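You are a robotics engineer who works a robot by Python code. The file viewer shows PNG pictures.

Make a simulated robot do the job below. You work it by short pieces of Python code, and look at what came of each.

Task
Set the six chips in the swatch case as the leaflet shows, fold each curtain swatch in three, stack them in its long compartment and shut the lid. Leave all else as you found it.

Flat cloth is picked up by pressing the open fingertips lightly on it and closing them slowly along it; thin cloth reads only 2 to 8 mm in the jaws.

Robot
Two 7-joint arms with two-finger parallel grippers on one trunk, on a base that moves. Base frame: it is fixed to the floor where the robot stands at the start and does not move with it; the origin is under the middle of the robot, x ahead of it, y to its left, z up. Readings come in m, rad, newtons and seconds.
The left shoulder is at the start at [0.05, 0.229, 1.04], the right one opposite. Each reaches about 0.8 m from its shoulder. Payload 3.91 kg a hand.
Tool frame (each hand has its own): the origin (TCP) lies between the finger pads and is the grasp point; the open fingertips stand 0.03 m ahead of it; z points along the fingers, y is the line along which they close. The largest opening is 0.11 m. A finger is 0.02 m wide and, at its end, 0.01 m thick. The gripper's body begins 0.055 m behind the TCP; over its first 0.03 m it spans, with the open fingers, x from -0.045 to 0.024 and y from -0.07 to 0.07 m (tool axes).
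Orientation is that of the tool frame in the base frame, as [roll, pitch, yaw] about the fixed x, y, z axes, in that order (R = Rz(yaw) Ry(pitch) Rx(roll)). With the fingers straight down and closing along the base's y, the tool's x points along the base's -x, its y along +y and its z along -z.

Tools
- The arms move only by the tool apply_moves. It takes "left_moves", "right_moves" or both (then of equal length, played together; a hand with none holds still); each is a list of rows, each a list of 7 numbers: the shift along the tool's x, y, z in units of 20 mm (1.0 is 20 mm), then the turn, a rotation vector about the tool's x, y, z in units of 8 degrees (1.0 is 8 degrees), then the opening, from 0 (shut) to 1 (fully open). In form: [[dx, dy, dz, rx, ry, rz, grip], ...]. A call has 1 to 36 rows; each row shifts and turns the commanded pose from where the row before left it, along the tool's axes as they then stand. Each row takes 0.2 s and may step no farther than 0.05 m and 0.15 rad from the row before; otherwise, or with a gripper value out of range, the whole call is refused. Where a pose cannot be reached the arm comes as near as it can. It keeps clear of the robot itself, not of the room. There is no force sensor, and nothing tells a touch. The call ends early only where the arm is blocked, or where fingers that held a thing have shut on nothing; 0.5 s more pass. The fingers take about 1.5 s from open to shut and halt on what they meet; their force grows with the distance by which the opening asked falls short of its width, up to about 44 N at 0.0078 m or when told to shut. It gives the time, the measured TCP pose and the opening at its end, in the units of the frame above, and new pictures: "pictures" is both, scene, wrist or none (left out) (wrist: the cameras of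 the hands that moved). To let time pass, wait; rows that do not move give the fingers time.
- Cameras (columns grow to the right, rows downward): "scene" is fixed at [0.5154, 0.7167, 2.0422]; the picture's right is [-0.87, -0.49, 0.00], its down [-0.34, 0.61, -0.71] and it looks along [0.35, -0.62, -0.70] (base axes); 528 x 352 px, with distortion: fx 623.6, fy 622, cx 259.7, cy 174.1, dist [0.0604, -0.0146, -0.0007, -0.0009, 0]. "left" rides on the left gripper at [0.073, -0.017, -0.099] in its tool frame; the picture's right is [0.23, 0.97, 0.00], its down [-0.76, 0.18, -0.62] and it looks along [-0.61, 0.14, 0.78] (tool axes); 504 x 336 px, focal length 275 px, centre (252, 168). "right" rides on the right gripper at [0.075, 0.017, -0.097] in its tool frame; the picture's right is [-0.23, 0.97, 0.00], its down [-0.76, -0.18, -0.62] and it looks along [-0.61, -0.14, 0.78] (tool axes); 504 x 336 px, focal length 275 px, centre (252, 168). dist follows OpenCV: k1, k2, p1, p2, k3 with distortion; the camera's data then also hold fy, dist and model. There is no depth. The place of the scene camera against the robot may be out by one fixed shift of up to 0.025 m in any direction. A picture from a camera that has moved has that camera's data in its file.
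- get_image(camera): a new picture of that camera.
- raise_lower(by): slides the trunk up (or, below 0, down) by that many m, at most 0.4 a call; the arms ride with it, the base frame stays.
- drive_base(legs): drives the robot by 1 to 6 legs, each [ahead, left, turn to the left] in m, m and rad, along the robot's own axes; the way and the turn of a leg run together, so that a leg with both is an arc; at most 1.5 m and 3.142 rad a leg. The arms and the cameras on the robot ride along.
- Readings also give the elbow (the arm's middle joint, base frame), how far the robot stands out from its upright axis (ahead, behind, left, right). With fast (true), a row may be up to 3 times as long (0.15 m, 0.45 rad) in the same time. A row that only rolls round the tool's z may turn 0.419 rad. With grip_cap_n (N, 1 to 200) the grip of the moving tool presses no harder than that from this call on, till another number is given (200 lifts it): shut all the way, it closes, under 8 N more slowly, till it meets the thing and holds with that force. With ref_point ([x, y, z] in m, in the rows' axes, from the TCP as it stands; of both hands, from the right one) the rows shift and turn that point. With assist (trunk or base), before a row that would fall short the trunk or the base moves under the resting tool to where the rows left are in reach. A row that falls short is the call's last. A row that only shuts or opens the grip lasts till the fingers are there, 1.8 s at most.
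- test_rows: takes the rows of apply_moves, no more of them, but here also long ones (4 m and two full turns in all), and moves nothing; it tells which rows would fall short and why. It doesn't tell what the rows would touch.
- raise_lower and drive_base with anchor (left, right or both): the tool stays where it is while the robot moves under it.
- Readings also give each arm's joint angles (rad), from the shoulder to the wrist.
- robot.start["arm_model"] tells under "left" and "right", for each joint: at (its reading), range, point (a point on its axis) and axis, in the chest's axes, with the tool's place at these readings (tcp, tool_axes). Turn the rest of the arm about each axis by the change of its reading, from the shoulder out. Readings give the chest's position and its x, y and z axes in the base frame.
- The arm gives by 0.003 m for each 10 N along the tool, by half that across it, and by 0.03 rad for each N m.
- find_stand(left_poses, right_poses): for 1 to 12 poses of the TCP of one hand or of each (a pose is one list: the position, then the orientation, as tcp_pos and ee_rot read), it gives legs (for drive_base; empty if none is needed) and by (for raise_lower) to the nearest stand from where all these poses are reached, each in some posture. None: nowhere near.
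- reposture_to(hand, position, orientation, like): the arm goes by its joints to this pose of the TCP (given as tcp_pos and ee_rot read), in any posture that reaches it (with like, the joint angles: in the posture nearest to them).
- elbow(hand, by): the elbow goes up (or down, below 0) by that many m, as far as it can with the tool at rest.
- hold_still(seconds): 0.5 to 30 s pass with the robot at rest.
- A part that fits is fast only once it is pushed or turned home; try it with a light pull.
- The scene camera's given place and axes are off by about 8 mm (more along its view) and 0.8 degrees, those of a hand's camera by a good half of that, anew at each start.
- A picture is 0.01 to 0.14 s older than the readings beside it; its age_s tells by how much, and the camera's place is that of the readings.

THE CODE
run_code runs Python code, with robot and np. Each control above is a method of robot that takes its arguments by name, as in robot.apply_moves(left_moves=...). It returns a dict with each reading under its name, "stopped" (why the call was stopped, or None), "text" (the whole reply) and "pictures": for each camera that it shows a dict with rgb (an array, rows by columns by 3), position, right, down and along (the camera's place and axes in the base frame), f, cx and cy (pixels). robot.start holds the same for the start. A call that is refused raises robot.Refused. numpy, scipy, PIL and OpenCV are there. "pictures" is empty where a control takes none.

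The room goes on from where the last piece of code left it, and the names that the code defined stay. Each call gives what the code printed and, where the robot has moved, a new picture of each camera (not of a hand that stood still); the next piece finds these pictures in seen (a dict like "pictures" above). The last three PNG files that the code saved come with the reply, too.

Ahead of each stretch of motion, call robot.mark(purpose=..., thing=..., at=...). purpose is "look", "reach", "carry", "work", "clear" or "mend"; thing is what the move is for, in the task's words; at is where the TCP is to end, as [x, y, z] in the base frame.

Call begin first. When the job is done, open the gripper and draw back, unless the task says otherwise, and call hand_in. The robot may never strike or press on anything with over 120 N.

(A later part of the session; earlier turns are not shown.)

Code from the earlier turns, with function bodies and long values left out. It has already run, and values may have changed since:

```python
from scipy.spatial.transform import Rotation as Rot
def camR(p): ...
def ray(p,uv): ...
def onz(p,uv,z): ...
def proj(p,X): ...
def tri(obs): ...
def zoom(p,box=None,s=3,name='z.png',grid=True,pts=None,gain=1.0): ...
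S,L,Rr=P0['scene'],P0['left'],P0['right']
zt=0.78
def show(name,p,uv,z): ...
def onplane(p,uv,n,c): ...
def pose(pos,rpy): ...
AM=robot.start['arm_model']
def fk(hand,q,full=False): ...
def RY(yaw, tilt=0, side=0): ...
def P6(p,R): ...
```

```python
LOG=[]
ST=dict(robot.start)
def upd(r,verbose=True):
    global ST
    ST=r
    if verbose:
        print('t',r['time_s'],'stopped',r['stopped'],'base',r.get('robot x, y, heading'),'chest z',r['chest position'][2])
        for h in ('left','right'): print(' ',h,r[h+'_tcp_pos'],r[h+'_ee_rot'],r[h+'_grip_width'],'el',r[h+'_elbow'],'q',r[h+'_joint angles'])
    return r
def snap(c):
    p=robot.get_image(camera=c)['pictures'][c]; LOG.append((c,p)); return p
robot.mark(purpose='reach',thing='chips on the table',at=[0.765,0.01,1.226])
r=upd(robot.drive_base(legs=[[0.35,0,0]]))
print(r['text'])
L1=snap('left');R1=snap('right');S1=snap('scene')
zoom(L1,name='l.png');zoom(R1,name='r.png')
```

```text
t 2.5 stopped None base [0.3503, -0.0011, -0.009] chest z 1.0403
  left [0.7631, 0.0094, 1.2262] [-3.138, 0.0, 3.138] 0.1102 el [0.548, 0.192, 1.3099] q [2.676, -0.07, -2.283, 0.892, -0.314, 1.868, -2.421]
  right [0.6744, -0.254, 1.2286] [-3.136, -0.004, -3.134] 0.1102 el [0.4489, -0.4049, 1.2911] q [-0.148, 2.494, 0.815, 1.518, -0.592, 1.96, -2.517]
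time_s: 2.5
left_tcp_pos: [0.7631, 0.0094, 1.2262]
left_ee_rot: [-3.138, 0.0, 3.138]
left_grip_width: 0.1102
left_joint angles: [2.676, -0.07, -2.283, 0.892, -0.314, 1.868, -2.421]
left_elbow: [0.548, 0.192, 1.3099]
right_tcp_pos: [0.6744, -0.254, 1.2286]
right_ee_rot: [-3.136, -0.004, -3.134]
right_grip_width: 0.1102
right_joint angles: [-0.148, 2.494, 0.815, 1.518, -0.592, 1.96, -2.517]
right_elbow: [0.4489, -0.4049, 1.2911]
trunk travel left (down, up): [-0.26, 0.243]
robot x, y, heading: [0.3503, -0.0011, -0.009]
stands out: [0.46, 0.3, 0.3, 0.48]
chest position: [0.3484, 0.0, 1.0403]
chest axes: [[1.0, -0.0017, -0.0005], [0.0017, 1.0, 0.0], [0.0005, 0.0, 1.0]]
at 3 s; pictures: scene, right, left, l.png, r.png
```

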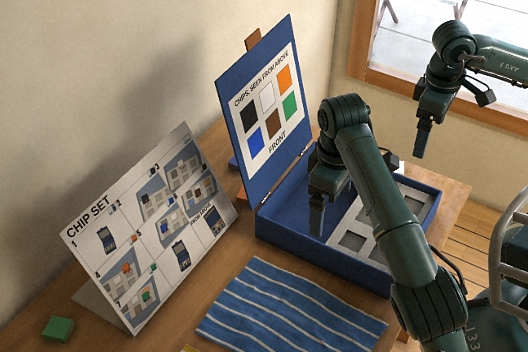

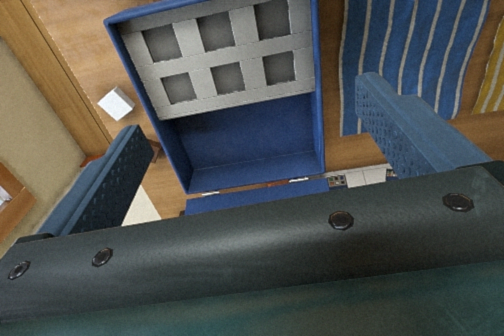

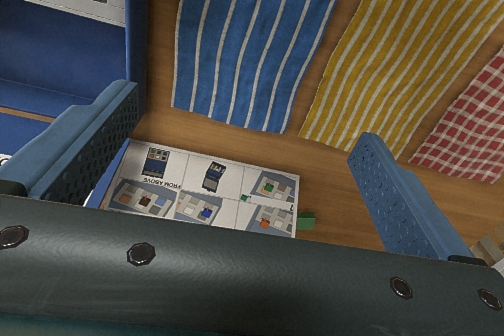

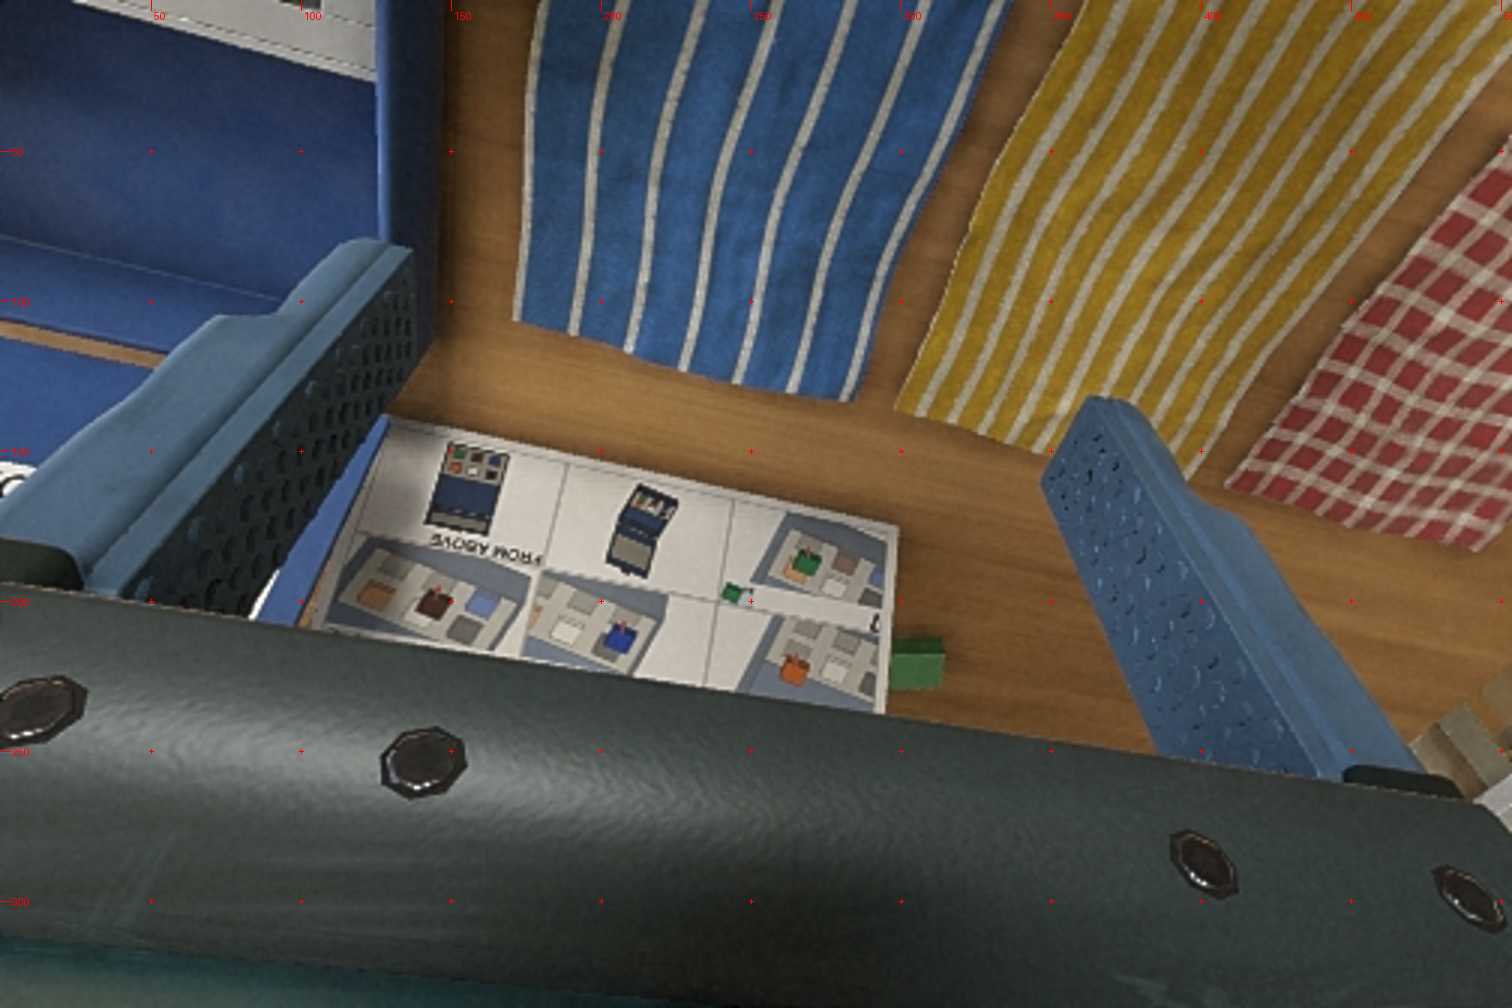

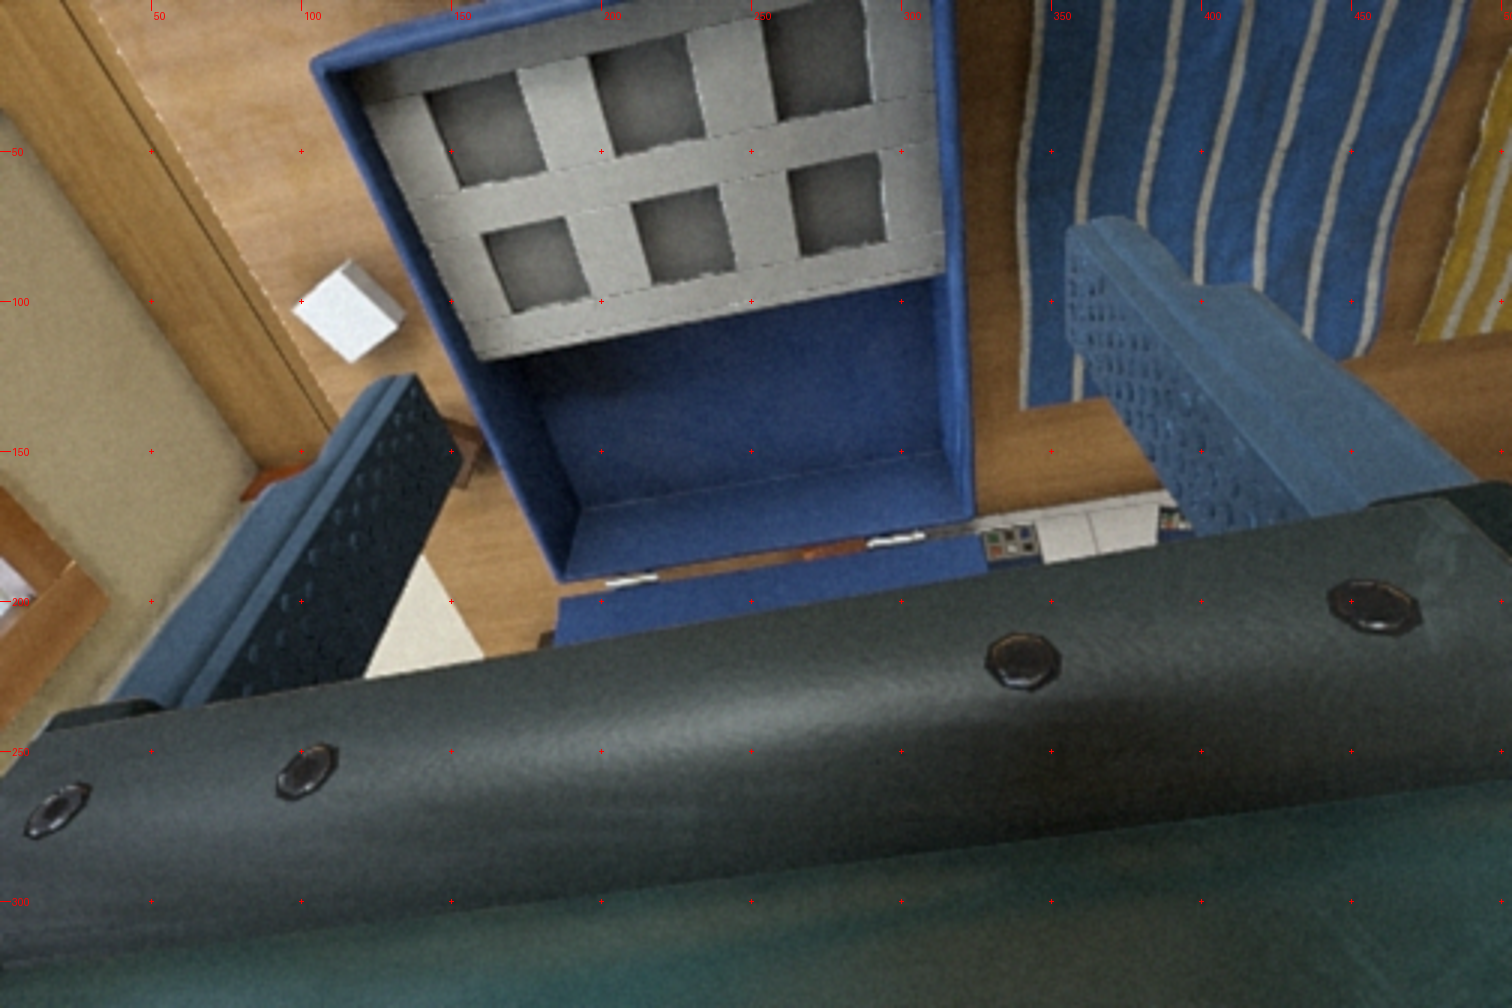

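```python
zoom(R1,(70,70,230,230),8,name='r.png',gain=1.4)
print('black',onz(R1,(180,213),0.8),onz(R1,(180,213),0.78))
print('wall',onz(R1,(0,38),0),onz(R1,(50,108),0),onz(R1,(85,155),0))
print('table right edge',onz(R1,(31,0),zt),onz(R1,(110,140),zt),onz(R1,(161,219),zt))
print('white',[onz(R1,uv,0.8) for uv in [(97.5,103),(114,88),(132,106),(117,120)]])
print('brown',onz(R1,(155,162),0.8),onz(R1,(159,144),0.8))
print('green',tri([(L1,(314,217)),(S,(42,333))]),onz(L1,(305,222),0.8))
print('blue cloth far right',tri([(L1,(170.5,106)),(R1,(339.5,135.5)),(L,(165,214.5))]),tri([(L1,(170.5,106)),(L,(165,214.5))]))
for t in [(1.22,-0.55,0.81),(1.22,-0.39,0.81),(1.13,-0.29,0.81)]:
  for yaw in (np.pi/2,):
    for tilt in (0,0.6):
      for h in ('left','right'):
        r=robot.find_stand(**{h+'_poses':[P6(t,RY(yaw,tilt))]}); print(t,yaw,tilt,h,r['text'].replace('\n',' '))
```

```text
black [ 1.116  -0.5633  0.8   ] [ 1.1357 -0.5757  0.78  ]
wall [ 0.6477 -1.4146  0.    ] [ 0.9961 -1.4229  0.    ] [ 1.3076 -1.4219  0.    ]
table right edge [ 0.5792 -0.622   0.78  ] [ 0.8645 -0.6409  0.78  ] [ 1.148  -0.6408  0.78  ]
white [array([ 0.7678, -0.6032,  0.8   ]), array([ 0.7463, -0.5532,  0.8   ]), array([ 0.7895, -0.537 ,  0.8   ]), array([ 0.8122, -0.5843,  0.8   ])]
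brown [ 0.9347 -0.5538  0.8   ] [ 0.889  -0.5224  0.8   ]
green (array([1.2869, 0.3066, 0.7793]), [0.0266, 0.0266]) [1.2559 0.2769 0.8   ]
blue cloth far right (array([ 0.9724, -0.1173,  0.7921]), [0.0065, 0.0093, 0.003]) (array([ 0.9821, -0.1185,  0.7879]), [0.0005, 0.0005])
(1.22, -0.55, 0.81) 1.5707963267948966 0 left legs: [[0.45, -0.9, 0.0]] by: 0.0
(1.22, -0.55, 0.81) 1.5707963267948966 0 right legs: [[0.45, -0.9, 0.0], [0.0, 0.0, 1.047]] by: 0.0
(1.22, -0.55, 0.81) 1.5707963267948966 0.6 left legs: [[0.45, -0.9, 0.0]] by: 0.0
(1.22, -0.55, 0.81) 1.5707963267948966 0.6 right legs: [[0.6, -0.825, 0.0]] by: 0.0
(1.22, -0.39, 0.81) 1.5707963267948966 0 left legs: [[0.45, -0.9, 0.0]] by: 0.0
(1.22, -0.39, 0.81) 1.5707963267948966 0 right legs: [[0.6, -0.825, 0.0], [0.0, 0.0, 1.571]] by: 0.0
(1.22, -0.39, 0.81) 1.5707963267948966 0.6 left legs: [[0.45, -0.9, 0.0]] by: 0.0
(1.22, -0.39, 0.81) 1.5707963267948966 0.6 right legs: [[0.6, -0.825, 0.0], [0.0, 0.0, 1.047]] by: 0.0
(1.13, -0.29, 0.81) 1.5707963267948966 0 left legs: [[0.45, -0.9, 0.0]] by: 0.0
(1.13, -0.29, 0.81) 1.5707963267948966 0 right legs: [[0.075, -0.3, 0.0], [0.0, 0.0, 1.571]] by: -0.2
(1.13, -0.29, 0.81) 1.5707963267948966 0.6 left legs: [[0.45, -0.9, 0.0]] by: 0.0
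(1.13, -0.29, 0.81) 1.5707963267948966 0.6 right legs: [[0.075, -0.3, 0.0], [0.0, 0.0, 1.571]] by: -0.2
at 3 s; pictures: scene, r.png
```

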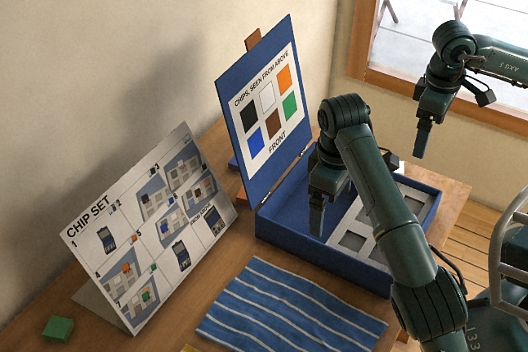

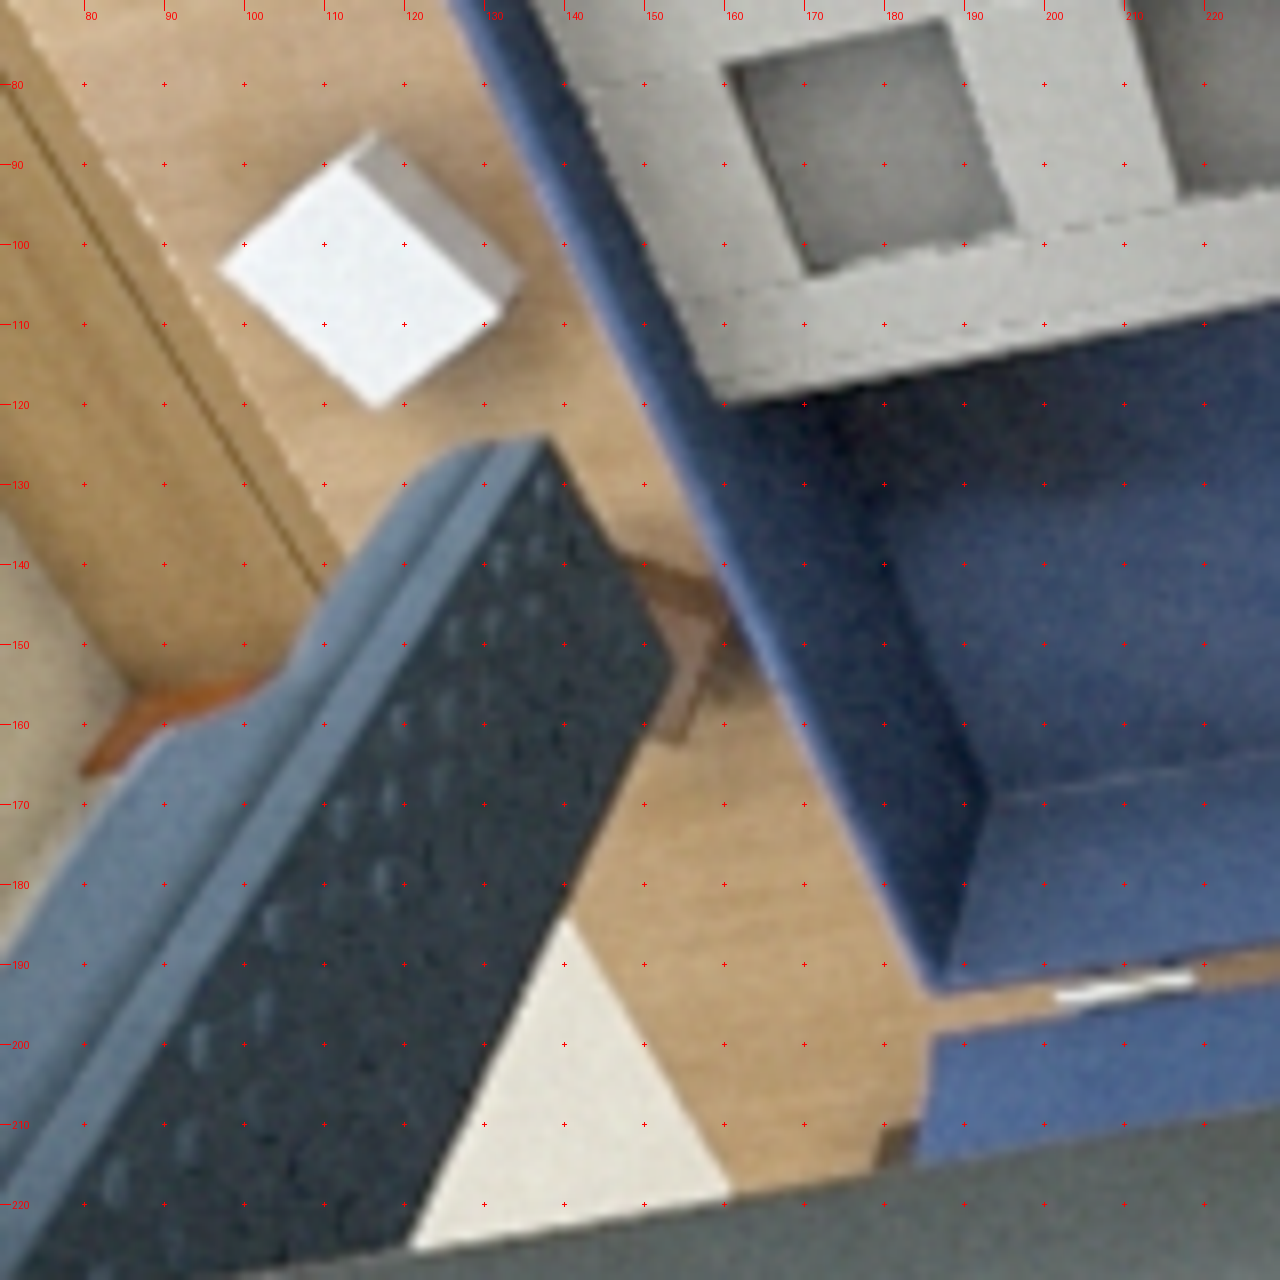

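```python
from scipy.optimize import least_squares
def adj(p,c):
    # c: 6 corrections in camera axes (shift, rotvec)
    q=dict(p); Rm=camR(p); q['position']=np.array(p['position'])+Rm@c[:3]; R2=Rm@Rot.from_rotvec(c[3:]).as_matrix()
    q['right'],q['down'],q['along']=R2[:,0],R2[:,1],R2[:,2]; return q
zoom(R1,(95,0,335,130),6,name='r.png',gain=1.2)
zoom(S,(320,160,450,290),10,name='s.png',gain=1.2)
zoom(L1,(100,90,330,240),6,name='l.png',gain=1.2)
print('skirting',onz(Rr,(140,194),0),onz(Rr,(150,192),0),onz(R1,(90,155),0),onz(R1,(100,153.5),0))
```

```text
skirting [ 1.3276 -1.25    0.    ] [ 1.3251 -1.1766  0.    ] [ 1.3141 -1.3928  0.    ] [ 1.3172 -1.3286  0.    ]
at 3 s; pictures: r.png, s.png, l.png
```

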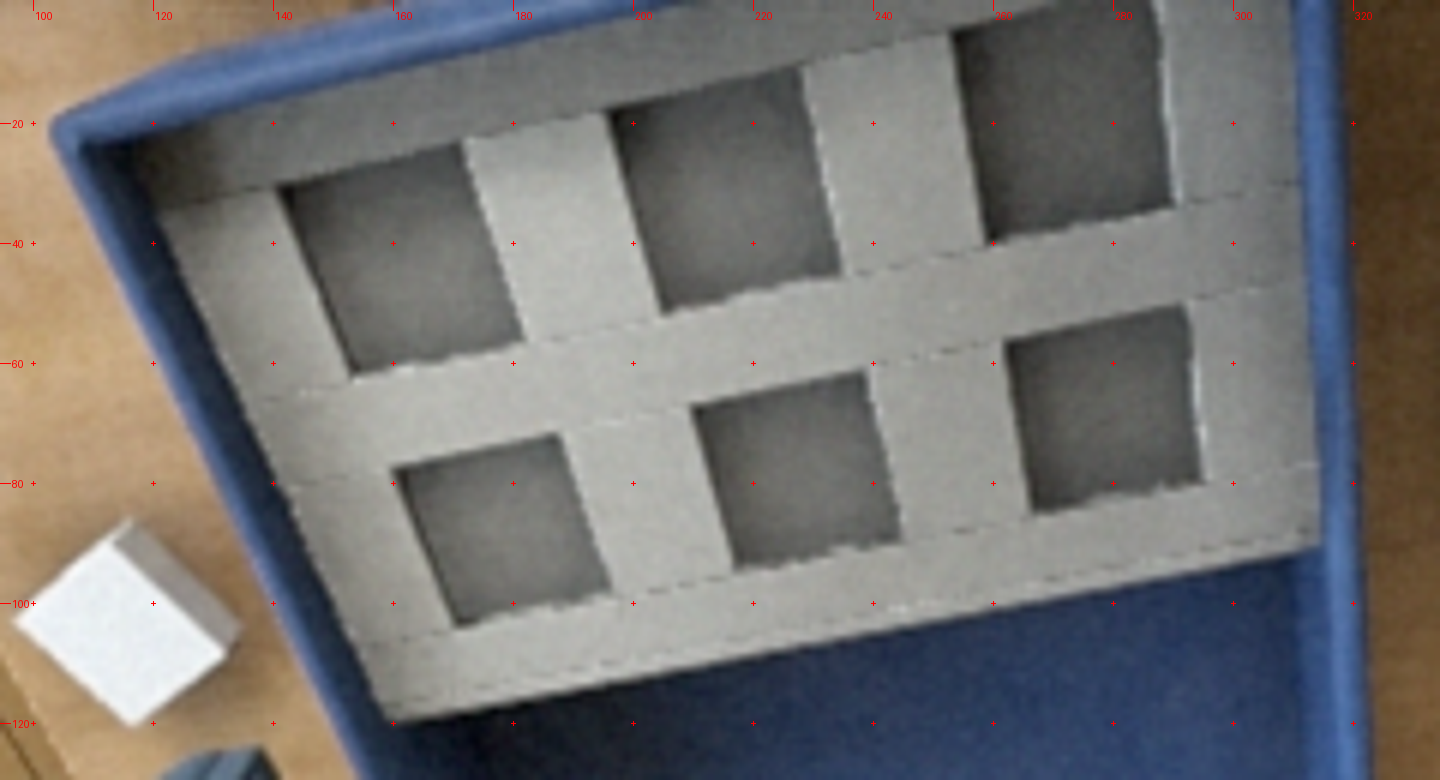

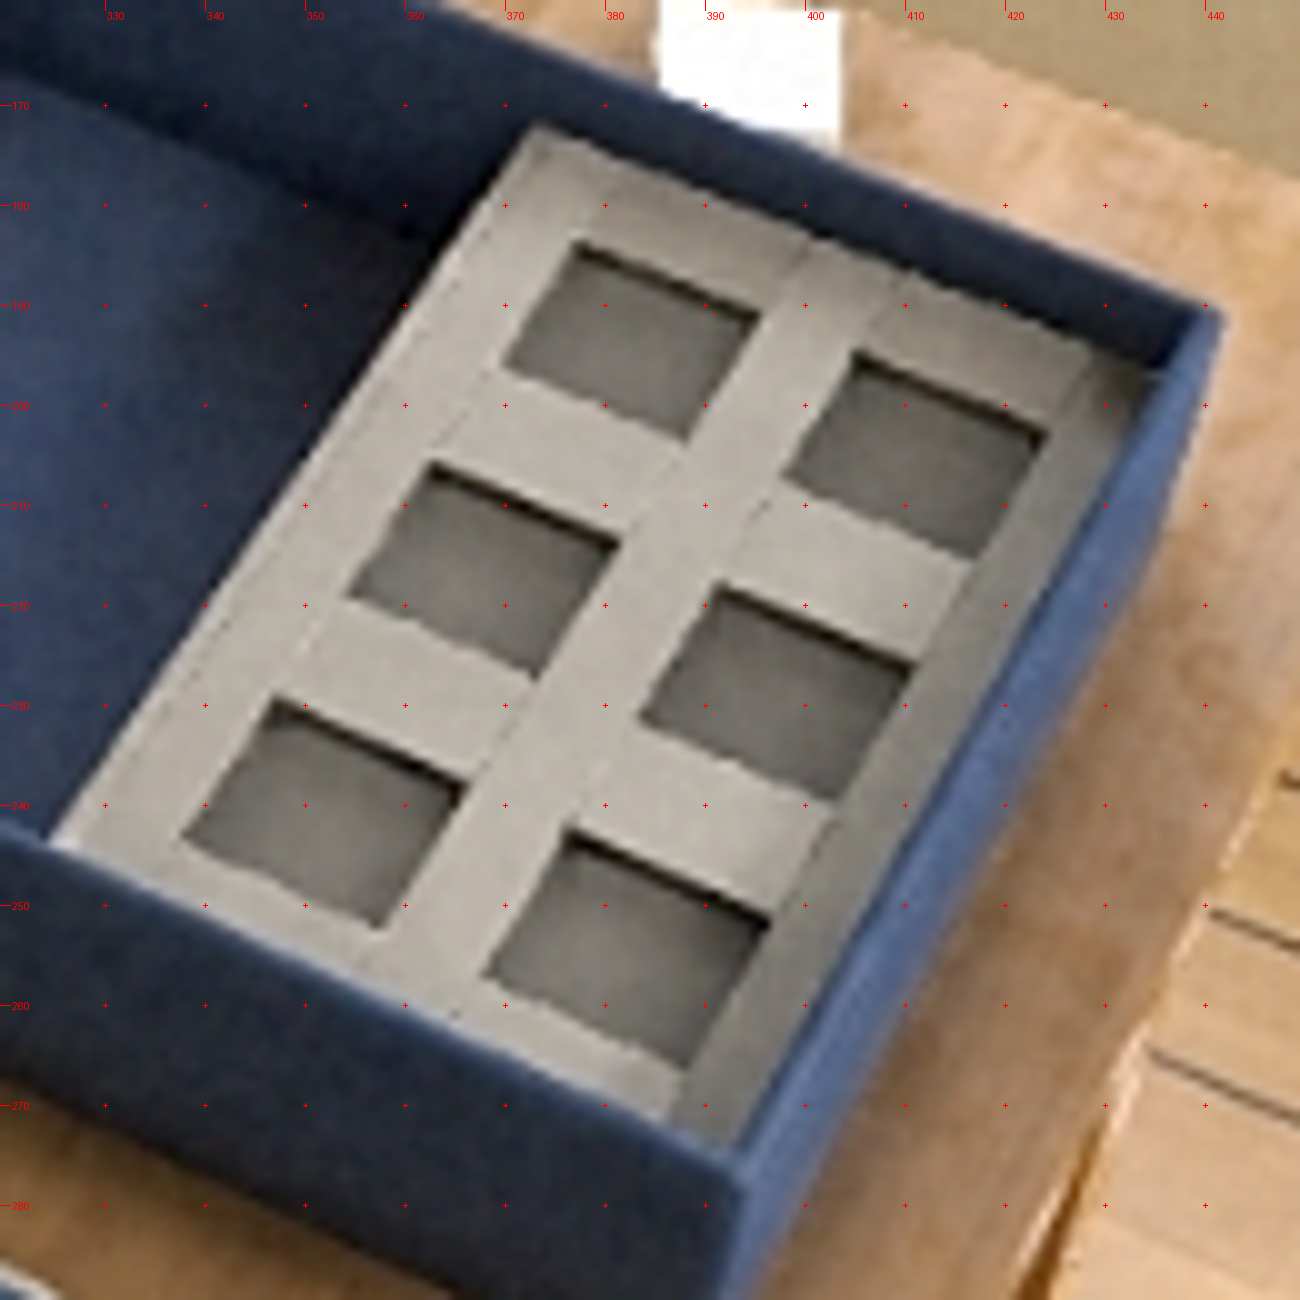

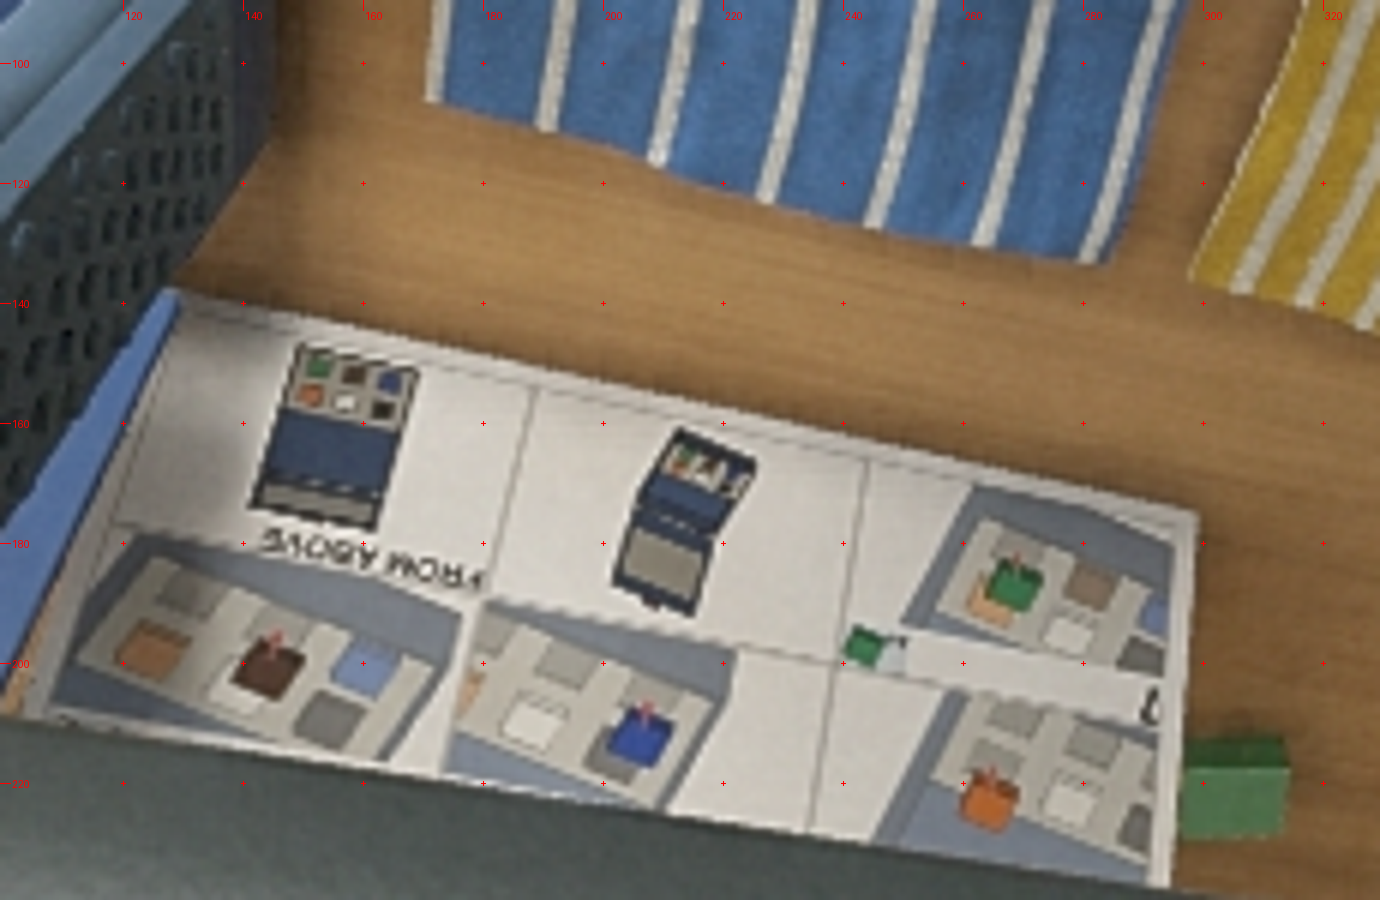

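```python
def Z(box,s): return lambda x,y:(box[0]+x/s-.5,box[1]+y/s-.5)
OBS=[]  # (camname, picture, featurename, uv)
def add(cam,p,zf,d):
    for k,v in d.items(): OBS.append((cam,p,k,zf(*v)))
add('right',R1,Z((95,0),6),{'FR.fr':(276,187),'FR.fl':(463,140),'FR.br':(351,378),'FR.bl':(525,341),'FM.fr':(606,110),'FM.fl':(802,64),'FM.br':(663,314),'FM.bl':(841,274),'FL.fr':(950,32),'FL.br':(987,244),'FL.bl':(1175,206),
 'BR.fr':(392,468),'BR.fl':(559,432),'BR.br':(455,628),'BR.bl':(613,591),'BM.fr':(691,405),'BM.fl':(867,369),'BM.br':(735,572),'BM.bl':(902,540),'BL.fr':(1003,341),'BL.fl':(1187,304),'BL.br':(1031,515),'BL.bl':(1203,483),
 'trayBR':(392,724),'white1':(14,621),'white2':(133,727),'caseFRt':(50,125)})
add('scene',S,Z((320,160),10),{'BR.br':(577,238),'BR.fr':(762,314),'BR.fl':(688,442),'BR.bl':(502,365),'BM.br':(430,459),'BM.fr':(621,541),'BM.fl':(538,680),'BM.bl':(347,595),'BL.br':(274,694),'BL.fr':(470,785),'BL.fl':(384,930),'BL.bl':(180,838),
 'FR.br':(855,348),'FR.fr':(1049,430),'FR.fl':(976,560),'FR.bl':(781,474),'FM.br':(718,579),'FM.fr':(918,664),'FM.fl':(838,802),'FM.bl':(637,715),'FL.br':(568,826),'FL.fr':(774,918),'FL.fl':(690,1070),'FL.bl':(481,975),'trayBR':(535,122),'white1':(843,12),'caseFRt':(1226,312)})
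add('right',Rr,Z((130,100),6),{'FR.br':(510,612),'FR.bl':(634,594),'FM.br':(729,581),'FM.bl':(857,562),'FL.br':(953,546),'FL.bl':(1085,530),'blueNR':(1313,179),'caseFLb':(1146,262),'white1':(220,684),'caseFRt':(350,528)})
add('scene',S,Z((210,120),6),{'white2':(1057,237),'caseFLb':(1076,1080),'blueFR':(265,812),'caseBRt':(628,127),'caseBLt':(272,560),'leafBR':(168,574)})
add('scene',S,Z((0,0),3),{'blueNR':(1165,973),'blueFL':(584,995),'yelFR':(556,1035),'leafBL':(403,1010),'green1':(125,1000)})
add('left',L,Z((0,0),3),{'blueNR':(541,311),'blueFR':(495,645),'caseFLb':(449,316),'BL.bl':(363,527)})
add('left',L1,Z((100,90),6),{'blueFR':(425,101),'blueFL':(1108,263),'yelFR':(1189,276),'leafBL':(1200,513),'leafBR':(172,288),'green1':(1281,836)})
add('right',R1,Z((0,0),3),{'blueFR':(1021,410),'caseBRt':(558,583),'caseBLt':(975,517),'yelFR':(1418,342)})
ONT={'blueNR':.002,'blueFR':.002,'blueFL':.002,'yelFR':.002,'caseFLb':0,'leafBL':0.002,'leafBR':0.002}
def traypt(T,name):
    x0,y0,z0,yaw,px,py,sz=T
    lx=(-.5 if name[0]=='F' else .5)*px; ly={'R':-1,'M':0,'L':1}[name[1]]*py
    if len(name)>2:
        lx+=(-.5 if name[3]=='f' else .5)*sz; ly+=(-.5 if name[4]=='r' else .5)*sz
    c,s=np.cos(yaw),np.sin(yaw); return np.array([x0+c*lx-s*ly,y0+s*lx+c*ly,z0])
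def istray(n): return len(n)==5 and n[2]=='.'
CAL={c:np.zeros(6) for c in ('scene','left','right')}
def BA(verbose=True):
    global CAL,TR,PT,ZT
    names=sorted({o[2] for o in OBS if not istray(o[2])})
    pics=[]
    for o in OBS:
        if o[0]!='scene' and not any(o[1] is p for p in pics): pics.append(o[1])
    pi=[next((i for i,p in enumerate(pics) if p is o[1]),-1) for o in OBS]
    x0=[0]*18+[0.74,-0.33,0.84,-0.03,0.08,0.09,0.055,0.785]
    for n in names:
        ob=[(o[1],o[3]) for o in OBS if o[2]==n]; x0+=list(tri(ob)[0]) if len(ob)>1 else list(onz(*ob[0],0.8))
    k0=len(x0); x0+=[0]*(6*len(pics))
    ci={'scene':0,'left':6,'right':12}
    def res(x):
        out=[];cache={}
        for o,j in zip(OBS,pi):
            cam,p,n,uv=o
            if (cam,j) not in cache:
                c=x[ci[cam]:ci[cam]+6].copy()
                if j>=0: c=c+x[k0+6*j:k0+6*j+6]
                cache[(cam,j)]=adj(p,c)
            X=traypt(x[18:25],n) if istray(n) else x[26+3*names.index(n):29+3*names.index(n)]
            out+=list((proj(cache[(cam,j)],X)[0]-uv)/(0.4 if istray(n) else 0.7))
        out+=list(x[0:3]/0.018)+list(x[3:6]/0.012)
        for i in (6,12): out+=list(x[i:i+3]/0.004)+list(x[i+3:i+6]/0.007)
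        for j in range(len(pics)): out+=list(x[k0+6*j:k0+6*j+3]/0.0015)+list(x[k0+6*j+3:k0+6*j+6]/0.003)
        for n,dz in ONT.items():
            if n in names: out.append((x[26+3*names.index(n)+2]-x[25]-dz)/0.001)
        return np.array(out)
    s=least_squares(res,np.array(x0,float),loss='soft_l1',x_scale=0.01); x=s.x
    CAL={c:x[i:i+6] for c,i in ci.items()}; TR=x[18:25]; ZT=x[25]; PT={n:x[26+3*i:29+3*i] for i,n in enumerate(names)}
    if verbose:
        print('cal',CAL);print('tray',TR,'table',ZT)
        for n in names: print(n,PT[n])
        r=s.fun[:2*len(OBS)].reshape(-1,2); print('rms',np.sqrt((r**2).mean()),[(o[0],o[2],rr.round(1)) for o,rr in zip(OBS,r) if np.abs(rr).max()>2.5])
        print('per pic',x[k0:].reshape(-1,6))
BA()
Sc=adj(S,CAL['scene']);R1c=adj(R1,CAL['right']);Rrc=adj(Rr,CAL['right'])
print('skirt',onz(Rrc,(140,194),0),onz(R1c,(90,155),0),'wall',onz(R1c,(0,38),0),onz(R1c,(85,155),0))
print('table back',onz(Sc,(0,331),ZT),onz(Sc,(220,118),ZT),onz(Sc,(197,139),ZT),'FR',onz(Sc,(471,186),ZT),onz(Sc,(312,126),ZT))
zc=ZT+0.018
print('orange',[onz(Sc,uv,zc) for uv in [(235.5,197),(242,184.5),(246,198.7)]])
print('blue',[onz(Sc,uv,zc) for uv in [(227.5,162),(234,154.5),(237,165)]])
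print('brown',[onz(Sc,uv,zc) for uv in [(341.5,150),(355.5,145.5),(364,156.5)]])
print('green',[onz(Sc,uv,zc) for uv in [(41.3,333),(52.5,315),(73.5,319),(63.5,337.5)]])
print('black',onz(R1c,(179,215),zc),onz(R1c,(180,210.5),ZT))
```

```text
cal {'scene': array([ 0.0043,  0.0195,  0.0118, -0.003 ,  0.0043, -0.0073]), 'left': array([ 0.0045, -0.0013,  0.0008,  0.0023,  0.0034,  0.0007]), 'right': array([-0.0031,  0.0043, -0.0005, -0.0022,  0.008 ,  0.0096])}
tray [ 0.73   -0.318   0.8429 -0.0328  0.078   0.0923  0.0521] table 0.780626109901971
blueFL [0.9898 0.1402 0.7829]
blueFR [ 0.9806 -0.1128  0.7826]
blueNR [ 0.6202 -0.0926  0.7826]
caseBLt [ 1.0082 -0.1681  0.8671]
caseBRt [ 1.0004 -0.4864  0.8646]
caseFLb [ 0.6418 -0.1567  0.7806]
caseFRt [ 0.6329 -0.4718  0.8678]
green1 [1.2694 0.3132 0.8028]
leafBL [1.0991 0.215  0.7828]
leafBR [ 1.0818 -0.2047  0.7826]
trayBR [ 0.8173 -0.4715  0.8456]
white1 [ 0.7714 -0.6031  0.7983]
white2 [ 0.8176 -0.5838  0.8   ]
yelFR [0.9892 0.1749 0.7822]
rms 0.5451961221736135 []
per pic [[-0.0005  0.0005 -0.0002 -0.0004  0.001   0.0011]
 [ 0.0001 -0.0001  0.0002  0.      0.      0.    ]
 [ 0.0003  0.     -0.     -0.      0.0005 -0.0002]
 [ 0.0001 -0.0002  0.0001  0.0004  0.0001  0.0003]]
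skirt [ 1.331  -1.2386  0.    ] [ 1.3163 -1.3774  0.    ] wall [ 0.653  -1.3943  0.    ] [ 1.3095 -1.406   0.    ]
table back [1.3652 0.3456 0.7806] [ 1.3341 -0.5235  0.7806] [ 1.3419 -0.4066  0.7806] FR [ 0.5789 -0.6178  0.7806] [ 1.0707 -0.6307  0.7806]
orange [array([ 1.1125, -0.246 ,  0.7986]), array([ 1.121 , -0.2949,  0.7986]), array([ 1.085 , -0.2545,  0.7986])]
blue [array([ 1.2015, -0.3511,  0.7986]), array([ 1.2015, -0.3869,  0.7986]), array([ 1.172 , -0.354 ,  0.7986])]
brown [array([ 0.9419, -0.5572,  0.7986]), array([ 0.9144, -0.5951,  0.7986]), array([ 0.8749, -0.5639,  0.7986])]
green [array([1.2717, 0.3119, 0.7986]), array([1.2822, 0.266 , 0.7986]), array([1.2347, 0.2514, 0.7986]), array([1.2223, 0.2971, 0.7986])]
black [ 1.1303 -0.5701  0.7986] [ 1.131  -0.5712  0.7806]
at 3 s; pictures: none, as the robot has not moved
```

```python
def Rt(az,tilt=0,side=0):
    # camera side toward azimuth az; fingers lean toward az by tilt
    return Rot.from_euler('z',az).as_matrix()@Rot.from_euler('y',-tilt).as_matrix()@Rot.from_euler('x',side).as_matrix()@np.diag([1.,-1,-1])
D=np.deg2rad
def rx(a):c,s=np.cos(a),np.sin(a);return np.array([[1,0,0],[0,c,-s],[0,s,c]])
def ry(a):c,s=np.cos(a),np.sin(a);return np.array([[c,0,s],[0,1,0],[-s,0,c]])
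def rz(a):c,s=np.cos(a),np.sin(a);return np.array([[c,-s,0],[s,c,0],[0,0,1]])
LIM=np.array(AM['left']['range'])
T0=np.diag([-1.,1,-1])
def FK(h,q):
    sg=1 if h=='left' else -1
    s=np.array([0.05,0.229*sg,0]); R3=ry(-q[0])@rx(sg*q[1])@rz(sg*q[2])
    e=s+R3@np.array([0.02,0,-0.31]); R4=R3@ry(-q[3]); w=e+R4@np.array([-0.02,0,-0.3])
    R7=R4@rz(sg*q[4])@ry(-q[5])@rz(sg*q[6]); return s,e,w,w+R7@np.array([0,0,-0.19]),R7@T0
for h in ('left','right'): print(FK(h,AM[h]['at'])[3],AM[h]['tcp'])
def wrap(a): return (a+np.pi)%(2*np.pi)-np.pi
def IK(h,p,R,psi):
    # chest frame. psi: elbow swivel, 0 = down, +90deg = outward, 180 = up. returns list of q
    sg=1 if h=='left' else -1
    s=np.array([0.05,0.229*sg,0]); w=p-0.19*R[:,2]; d=w-s; Ld=np.linalg.norm(d)
    a=np.hypot(.02,.31);b=np.hypot(.02,.3)
    if Ld>=a+b-1e-4 or Ld<0.15: return []
    q4=np.arccos((Ld**2-a*a-b*b)/(2*a*b))+np.arctan2(.02,.31)+np.arctan2(.02,.3)
    e0=np.array([0.02,0,-0.31]); w0=e0+ry(-q4)@np.array([-0.02,0,-0.3]); n0=w0/Ld; m0=e0-n0*(e0@n0); m0/=np.linalg.norm(m0)
    n=d/Ld; u=np.array([0,0,-1.])+n*n[2]; u/=np.linalg.norm(u); v=sg*np.cross(n,u); m=np.cos(psi)*u+np.sin(psi)*v
    R3=np.stack([n,m,np.cross(n,m)],1)@np.stack([n0,m0,np.cross(n0,m0)],0)
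    A,B,C=Rot.from_matrix(R3).as_euler('YXZ'); out=[]
    Rw=(R3@ry(-q4)).T@R@T0; E,F,G=Rot.from_matrix(Rw).as_euler('ZYZ')
    for (a1,b1,c1) in ((A,B,C),(A+np.pi,np.pi-B,C+np.pi)):
        for (e1,f1,g1) in ((E,F,G),(E+np.pi,-F,G+np.pi)):
            q=wrap(np.array([-a1,sg*b1,sg*c1,q4,sg*e1,-f1,sg*g1]))
            if (q>=LIM[:,0]).all() and (q<=LIM[:,1]).all(): out.append(q)
    return out
def swivel(h,q):
    sg=1 if h=='left' else -1
    s,e,w,_,_=FK(h,q); n=(w-s)/np.linalg.norm(w-s); u=np.array([0,0,-1.])+n*n[2]; u/=np.linalg.norm(u); v=sg*np.cross(n,u)
    return np.arctan2((e-s)@v,(e-s)@u)
for h in ('left','right'):
    q=np.array(AM[h]['at']); f=FK(h,q); ps=swivel(h,q); print(np.rad2deg(ps),IK(h,f[3],f[4],ps))
def margin(q): return float(np.minimum(q-LIM[:,0],LIM[:,1]-q).min())
# obstacles: (centre, R, half sizes)
CY=-0.033
def cpt(lx,ly,z): return np.array([0.73,-0.318,0])+rz(CY)@np.array([lx,ly,0])+np.array([0,0,z])
Rc=rz(CY); LA=D(13.5)
OB={'table':(np.array([0.965,0.12,0.76]),Rc,np.array([0.38,0.745,0.021])),
    'case':(cpt(0.091,0,0.825),Rc,np.array([0.187,0.16,0.043])),
    'lid':(cpt(0.29+0.2*np.sin(LA),0,0.87+0.2*np.cos(LA)),Rc@ry(LA),np.array([0.004,0.16,0.205])),
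    'leaflet':(np.array([1.165,0.003,0.915]),Rc@ry(D(29)),np.array([0.004,0.212,0.156])),
    'wall':(np.array([1.855,-0.5,1]),Rc,np.array([0.5,3,2])),
    'wall2':(np.array([0.5,-1.89,1]),Rc,np.array([3,0.5,2]))}
def dbox(P,b):
    c,R,hs=b; l=np.abs((P-c)@R)-hs; return np.linalg.norm(np.maximum(l,0),axis=-1)+np.minimum(l.max(-1),0)
GB=np.array([[x,y,z] for x in (-0.04,-0.01,0.019) for y in (-0.065,-0.03,0,0.03,0.065) for z in (-0.06,-0.085,-0.11)])
def armpts(h,q,base):
    s,e,w,p,R=FK(h,q); Rb=rz(base[2]); tb=np.array([base[0],base[1],base[3]])
    t=np.linspace(0,1,7)[:,None]
    cam=np.array([0.074,-0.017 if h=='left' else 0.017,-0.105])
    P=np.vstack([s+(e-s)*t,e+(w-e)*t,w[None],(w+0.06*R[:,2])[None],p+GB@R.T,(p+R@cam)[None]])
    r=np.array([0.06]*7+[0.06,.055,.05,.045,.045,.045,.05]+[0.05,0.04]+[0.005]*len(GB)+[0.028])
    return P@Rb.T+tb,r
def clear(h,q,base,parts=slice(None),skip=()):
    P,r=armpts(h,q,base); P=P[parts];r=r[parts]
    ds={k:float((dbox(P,b)-r).min()) for k,b in OB.items() if k not in skip}; k=min(ds,key=ds.get); return ds[k],k
def tochest(p,R,base):
    Rb=rz(base[2]); return Rb.T@(np.array(p)-np.array([base[0],base[1],base[3]])),Rb.T@R
def options(h,p,R,base,psis=range(20,170,10)):
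    pc,Rc_=tochest(p,R,base); out=[]
    for ps in psis:
        for q in IK(h,pc,Rc_,D(ps)):
            out.append((ps,q,margin(q),clear(h,q,base,slice(0,15))))
    return out
def curbase():
    a=np.array(ST['chest axes']); c=ST['chest position']; return (c[0],c[1],float(np.arctan2(a[1][0],a[0][0])),c[2])
print(curbase(),ST['chest axes'])
for k in ('BL','BM','BR','FL','FM','FR'): print(k,traypt(TR,k))
```

```text
[0.4151 0.0104 0.1863] [0.4151, 0.0104, 0.1863]
[ 0.3266 -0.2533  0.1887] [0.3266, -0.2534, 0.1887]
156.4589158243811 [array([ 2.6759, -0.07  , -2.2829,  0.8908,  2.8267, -1.8679,  0.7212]), array([ 2.6759, -0.07  , -2.2829,  0.8908, -0.3149,  1.8679, -2.4204])]
119.26277180634756 [array([-0.1484,  2.4937,  0.8159,  1.5191,  2.5492, -1.9597,  0.6248]), array([-0.1484,  2.4937,  0.8159,  1.5191, -0.5924,  1.9597, -2.5168])]
(0.3484, 0.0, 0.0016999983623361729, 1.0403) [[1.0, -0.0017, -0.0005], [0.0017, 1.0, 0.0], [0.0005, 0.0, 1.0]]
BL [ 0.772  -0.2271  0.8429]
BM [ 0.769  -0.3193  0.8429]
BR [ 0.766  -0.4115  0.8429]
FL [ 0.694  -0.2245  0.8429]
FM [ 0.691  -0.3167  0.8429]
FR [ 0.688  -0.4089  0.8429]
at 3 s; pictures: none, as the robot has not moved
```

```python
import itertools
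def best(h,p,R,base):
    o=[x for x in options(h,p,R,base,range(30,160,15)) if x[1][5]>0 and x[1][1]<1.45]
    if not o: return (-1,None)
    sc=[min(x[3][0],x[2]*0.25,0.08) for x in o]; i=int(np.argmax(sc)); return (round(sc[i],3),o[i][0])
def pk(k,tilt,az): 
    R=Rt(az,tilt); return traypt(TR,k)+[0,0,0.005]-0.03*R[:,2],R
tasks={'black':('right',np.array([1.155,-0.55,0.812]),Rt(D(90),D(15))),
 'BL':('right',*pk('BL',D(15),D(88))),
 'orange':('right',np.array([1.112,-0.288,0.812]),Rt(D(102),D(35))),
 'BR':('right',*pk('BR',D(35),D(88))),
 'blue':('right',np.array([1.177,-0.39,0.812]),Rt(D(93),D(30))),
 'FL':('right',*pk('FL',D(30),D(88))),
 'white':('left',np.array([0.781,-0.573,0.815]),Rt(D(112),0)),
 'BM':('left',*pk('BM',0,D(88))),
 'brown':('left',np.array([0.91,-0.56,0.815]),Rt(D(53),0)),
 'FM':('left',*pk('FM',0,D(88)))}
res=[]
for bx,by,th,bz in itertools.product((0.86,0.9,0.94,0.98),(-0.83,-0.88,-0.93),(90,100,110,120,130),(1.1,1.18,1.26)):
    if np.hypot(bx-0.62,by+0.575)<0.36: continue
    b=(bx,by,D(th),bz); sc={k:best(*v,b) for k,v in tasks.items()}
    res.append((min(s[0] for s in sc.values()),(bx,by,th,bz),sc))
res.sort(key=lambda x:-x[0])
for x in res[:10]: print(x)
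```

```text
(0.005, (0.86, -0.88, 100, 1.1), {'black': (0.005, 30), 'BL': (0.048, 135), 'orange': (0.035, 45), 'BR': (0.046, 150), 'blue': (0.046, 30), 'FL': (0.029, 90), 'white': (0.08, 75), 'BM': (0.08, 75), 'brown': (0.08, 75), 'FM': (0.08, 75)})
(-1, (0.86, -0.88, 90, 1.1), {'black': (0.005, 30), 'BL': (-1, None), 'orange': (0.037, 45), 'BR': (0.042, 135), 'blue': (0.051, 30), 'FL': (-1, None), 'white': (0.078, 75), 'BM': (0.08, 75), 'brown': (0.08, 75), 'FM': (0.08, 75)})
(-1, (0.86, -0.88, 90, 1.18), {'black': (0.025, 30), 'BL': (-1, None), 'orange': (0.037, 45), 'BR': (0.025, 120), 'blue': (0.034, 30), 'FL': (-1, None), 'white': (0.08, 75), 'BM': (0.08, 60), 'brown': (0.08, 60), 'FM': (0.08, 60)})
(-1, (0.86, -0.88, 90, 1.26), {'black': (0.026, 45), 'BL': (-1, None), 'orange': (0.037, 30), 'BR': (0.034, 120), 'blue': (0.033, 45), 'FL': (-1, None), 'white': (0.08, 60), 'BM': (0.08, 45), 'brown': (0.08, 45), 'FM': (0.08, 45)})
(-1, (0.86, -0.88, 100, 1.18), {'black': (0.033, 45), 'BL': (0.054, 105), 'orange': (0.037, 30), 'BR': (0.054, 135), 'blue': (0.037, 30), 'FL': (-1, None), 'white': (0.08, 75), 'BM': (0.08, 60), 'brown': (0.08, 60), 'FM': (0.08, 60)})
(-1, (0.86, -0.88, 100, 1.26), {'black': (0.024, 45), 'BL': (-1, None), 'orange': (0.037, 30), 'BR': (0.049, 120), 'blue': (0.042, 45), 'FL': (-1, None), 'white': (0.08, 60), 'BM': (0.06, 75), 'brown': (0.08, 45), 'FM': (0.08, 45)})
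(-1, (0.86, -0.88, 110, 1.1), {'black': (-1, None), 'BL': (0.022, 135), 'orange': (0.037, 45), 'BR': (0.045, 135), 'blue': (0.043, 30), 'FL': (0.059, 135), 'white': (0.08, 75), 'BM': (-1, None), 'brown': (0.044, 75), 'FM': (0.053, 90)})
(-1, (0.86, -0.88, 110, 1.18), {'black': (0.03, 45), 'BL': (0.04, 135), 'orange': (0.037, 30), 'BR': (0.041, 135), 'blue': (0.045, 45), 'FL': (0.07, 120), 'white': (0.08, 60), 'BM': (-1, None), 'brown': (0.047, 60), 'FM': (0.029, 90)})
(-1, (0.86, -0.88, 110, 1.26), {'black': (0.037, 60), 'BL': (0.049, 120), 'orange': (0.037, 30), 'BR': (0.053, 120), 'blue': (0.048, 45), 'FL': (0.076, 75), 'white': (0.08, 45), 'BM': (-1, None), 'brown': (0.044, 45), 'FM': (-1, None)})
(-1, (0.86, -0.88, 120, 1.1), {'black': (-1, None), 'BL': (0.021, 135), 'orange': (0.033, 45), 'BR': (0.044, 135), 'blue': (0.055, 45), 'FL': (0.045, 135), 'white': (0.08, 75), 'BM': (-1, None), 'brown': (0.002, 60), 'FM': (-1, None)})
at 3 s; pictures: none, as the robot has not moved
```

```python
def cur(h):
    return np.array(ST[h+'_tcp_pos']),Rot.from_euler('xyz',ST[h+'_ee_rot']).as_matrix()
def curq(h): return np.array(ST[h+'_joint angles'])
def toworld(p,R,base):
    Rb=rz(base[2]); return Rb@np.array(p)+np.array([base[0],base[1],base[3]]),Rb@R
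def jpath(h,q0,q1,base,n=12):
    for t in np.linspace(0,1,n):
        q=q0+(q1-q0)*t; f=FK(h,q); print(round(t,2),toworld(f[3],f[4],base)[0],toworld(f[1],f[4],base)[0],clear(h,q,base))
b=(0.3484,0,0.0017,1.24)
qR=[q for q in IK('right',np.array([0.42,-0.27,-0.19]),Rt(0,D(40)),D(50)) if q[5]>0]; print(qR)
qL=[q for q in IK('left',np.array([0.38,0.17,-0.19]),Rt(D(15),D(25)),D(60)) if q[5]>0]; print(qL)
jpath('right',curq('right'),qR[0],b,7); jpath('left',curq('left'),qL[0],b,7)
robot.mark(purpose='reach',thing='black chip',at=[0.674,-0.254,1.43])
r=upd(robot.raise_lower(by=0.2))
L2=snap('left');R2=snap('right')
zoom(L2,name='l.png');zoom(R2,name='r.png')
```

```text
[array([ 0.2451,  0.8356, -0.2106,  2.4121, -2.5447,  1.6423,  0.705 ])]
[]
0.0 [ 0.6755 -0.253   1.4289] [ 0.4504 -0.4042  1.4912] (0.38160343174042294, 'case')
0.17 [ 0.6938 -0.3659  1.3636] [ 0.4313 -0.469   1.4344] (0.37807918145890795, 'lid')
0.33 [ 0.7011 -0.4409  1.2747] [ 0.4191 -0.5146  1.3604] (0.34217438778492754, 'lid')
0.5 [ 0.71   -0.466   1.1791] [ 0.4167 -0.537   1.2759] (0.3186544110316239, 'lid')
0.67 [ 0.7274 -0.4395  1.0972] [ 0.4251 -0.5342  1.1889] (0.26054285230971425, 'case')
0.83 [ 0.7508 -0.3684  1.049 ] [ 0.4436 -0.5064  1.1078] (0.19766408257894225, 'case')
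1.0 [ 0.7689 -0.2693  1.05  ] [ 0.4694 -0.4559  1.04  ] (0.17488770452540497, 'case')
Traceback (most recent call last):
  File "code13", line 13, in <module>
    jpath('right',curq('right'),qR[0],b,7); jpath('left',curq('left'),qL[0],b,7)
                                                                      ~~^^^
IndexError: list index out of range
at 3 s; pictures: none, as the robot has not moved
```

```python
qL=[q for q in IK('left',np.array([0.40,0.17,-0.22]),Rt(D(15),D(25)),D(60)) if q[5]>0]; print(qL)
jpath('left',curq('left'),qL[0],b,7)
robot.mark(purpose='reach',thing='black chip',at=[0.674,-0.254,1.43])
r=upd(robot.raise_lower(by=0.2))
L2=snap('left');R2=snap('right')
zoom(L2,name='l.png');zoom(R2,name='r.png')
```

```text
[array([ 0.8299,  0.701 , -0.9582,  2.2924, -2.4233,  1.9465,  1.4193])]
0.0 [0.7633 0.011  1.426 ] [0.5481 0.1926 1.5095] (0.39543509251800185, 'lid')
0.17 [0.7873 0.0439 1.3009] [0.6216 0.23   1.4556] (0.30711147421037194, 'lid')
0.33 [0.7868 0.0678 1.198 ] [0.6724 0.2682 1.3803] (0.2984061946379305, 'lid')
0.5 [0.7781 0.0838 1.1185] [0.694  0.3068 1.2935] (0.3050033206387578, 'lid')
0.67 [0.7686 0.0991 1.0624] [0.6844 0.3449 1.2073] (0.30051147919863436, 'lid')
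0.83 [0.7602 0.1254 1.0296] [0.6466 0.3819 1.1334] (0.28388063064618985, 'table')
1.0 [0.7481 0.1707 1.02  ] [0.5881 0.4168 1.0815] (0.24054151529993362, 'table')
t 5.5 stopped None base [0.3508, -0.0011, -0.009] chest z 1.2402
  left [0.7636, 0.0097, 1.4258] [-3.136, 0.0, 3.138] 0.1102 el [0.5479, 0.192, 1.5101] q [2.677, -0.068, -2.283, 0.897, -0.314, 1.864, -2.419]
  right [0.6747, -0.2541, 1.4282] [-3.136, -0.004, -3.136] 0.1102 el [0.449, -0.405, 1.491] q [-0.147, 2.492, 0.813, 1.522, -0.592, 1.958, -2.517]
at 6 s; pictures: scene, right, left, l.png, r.png
```

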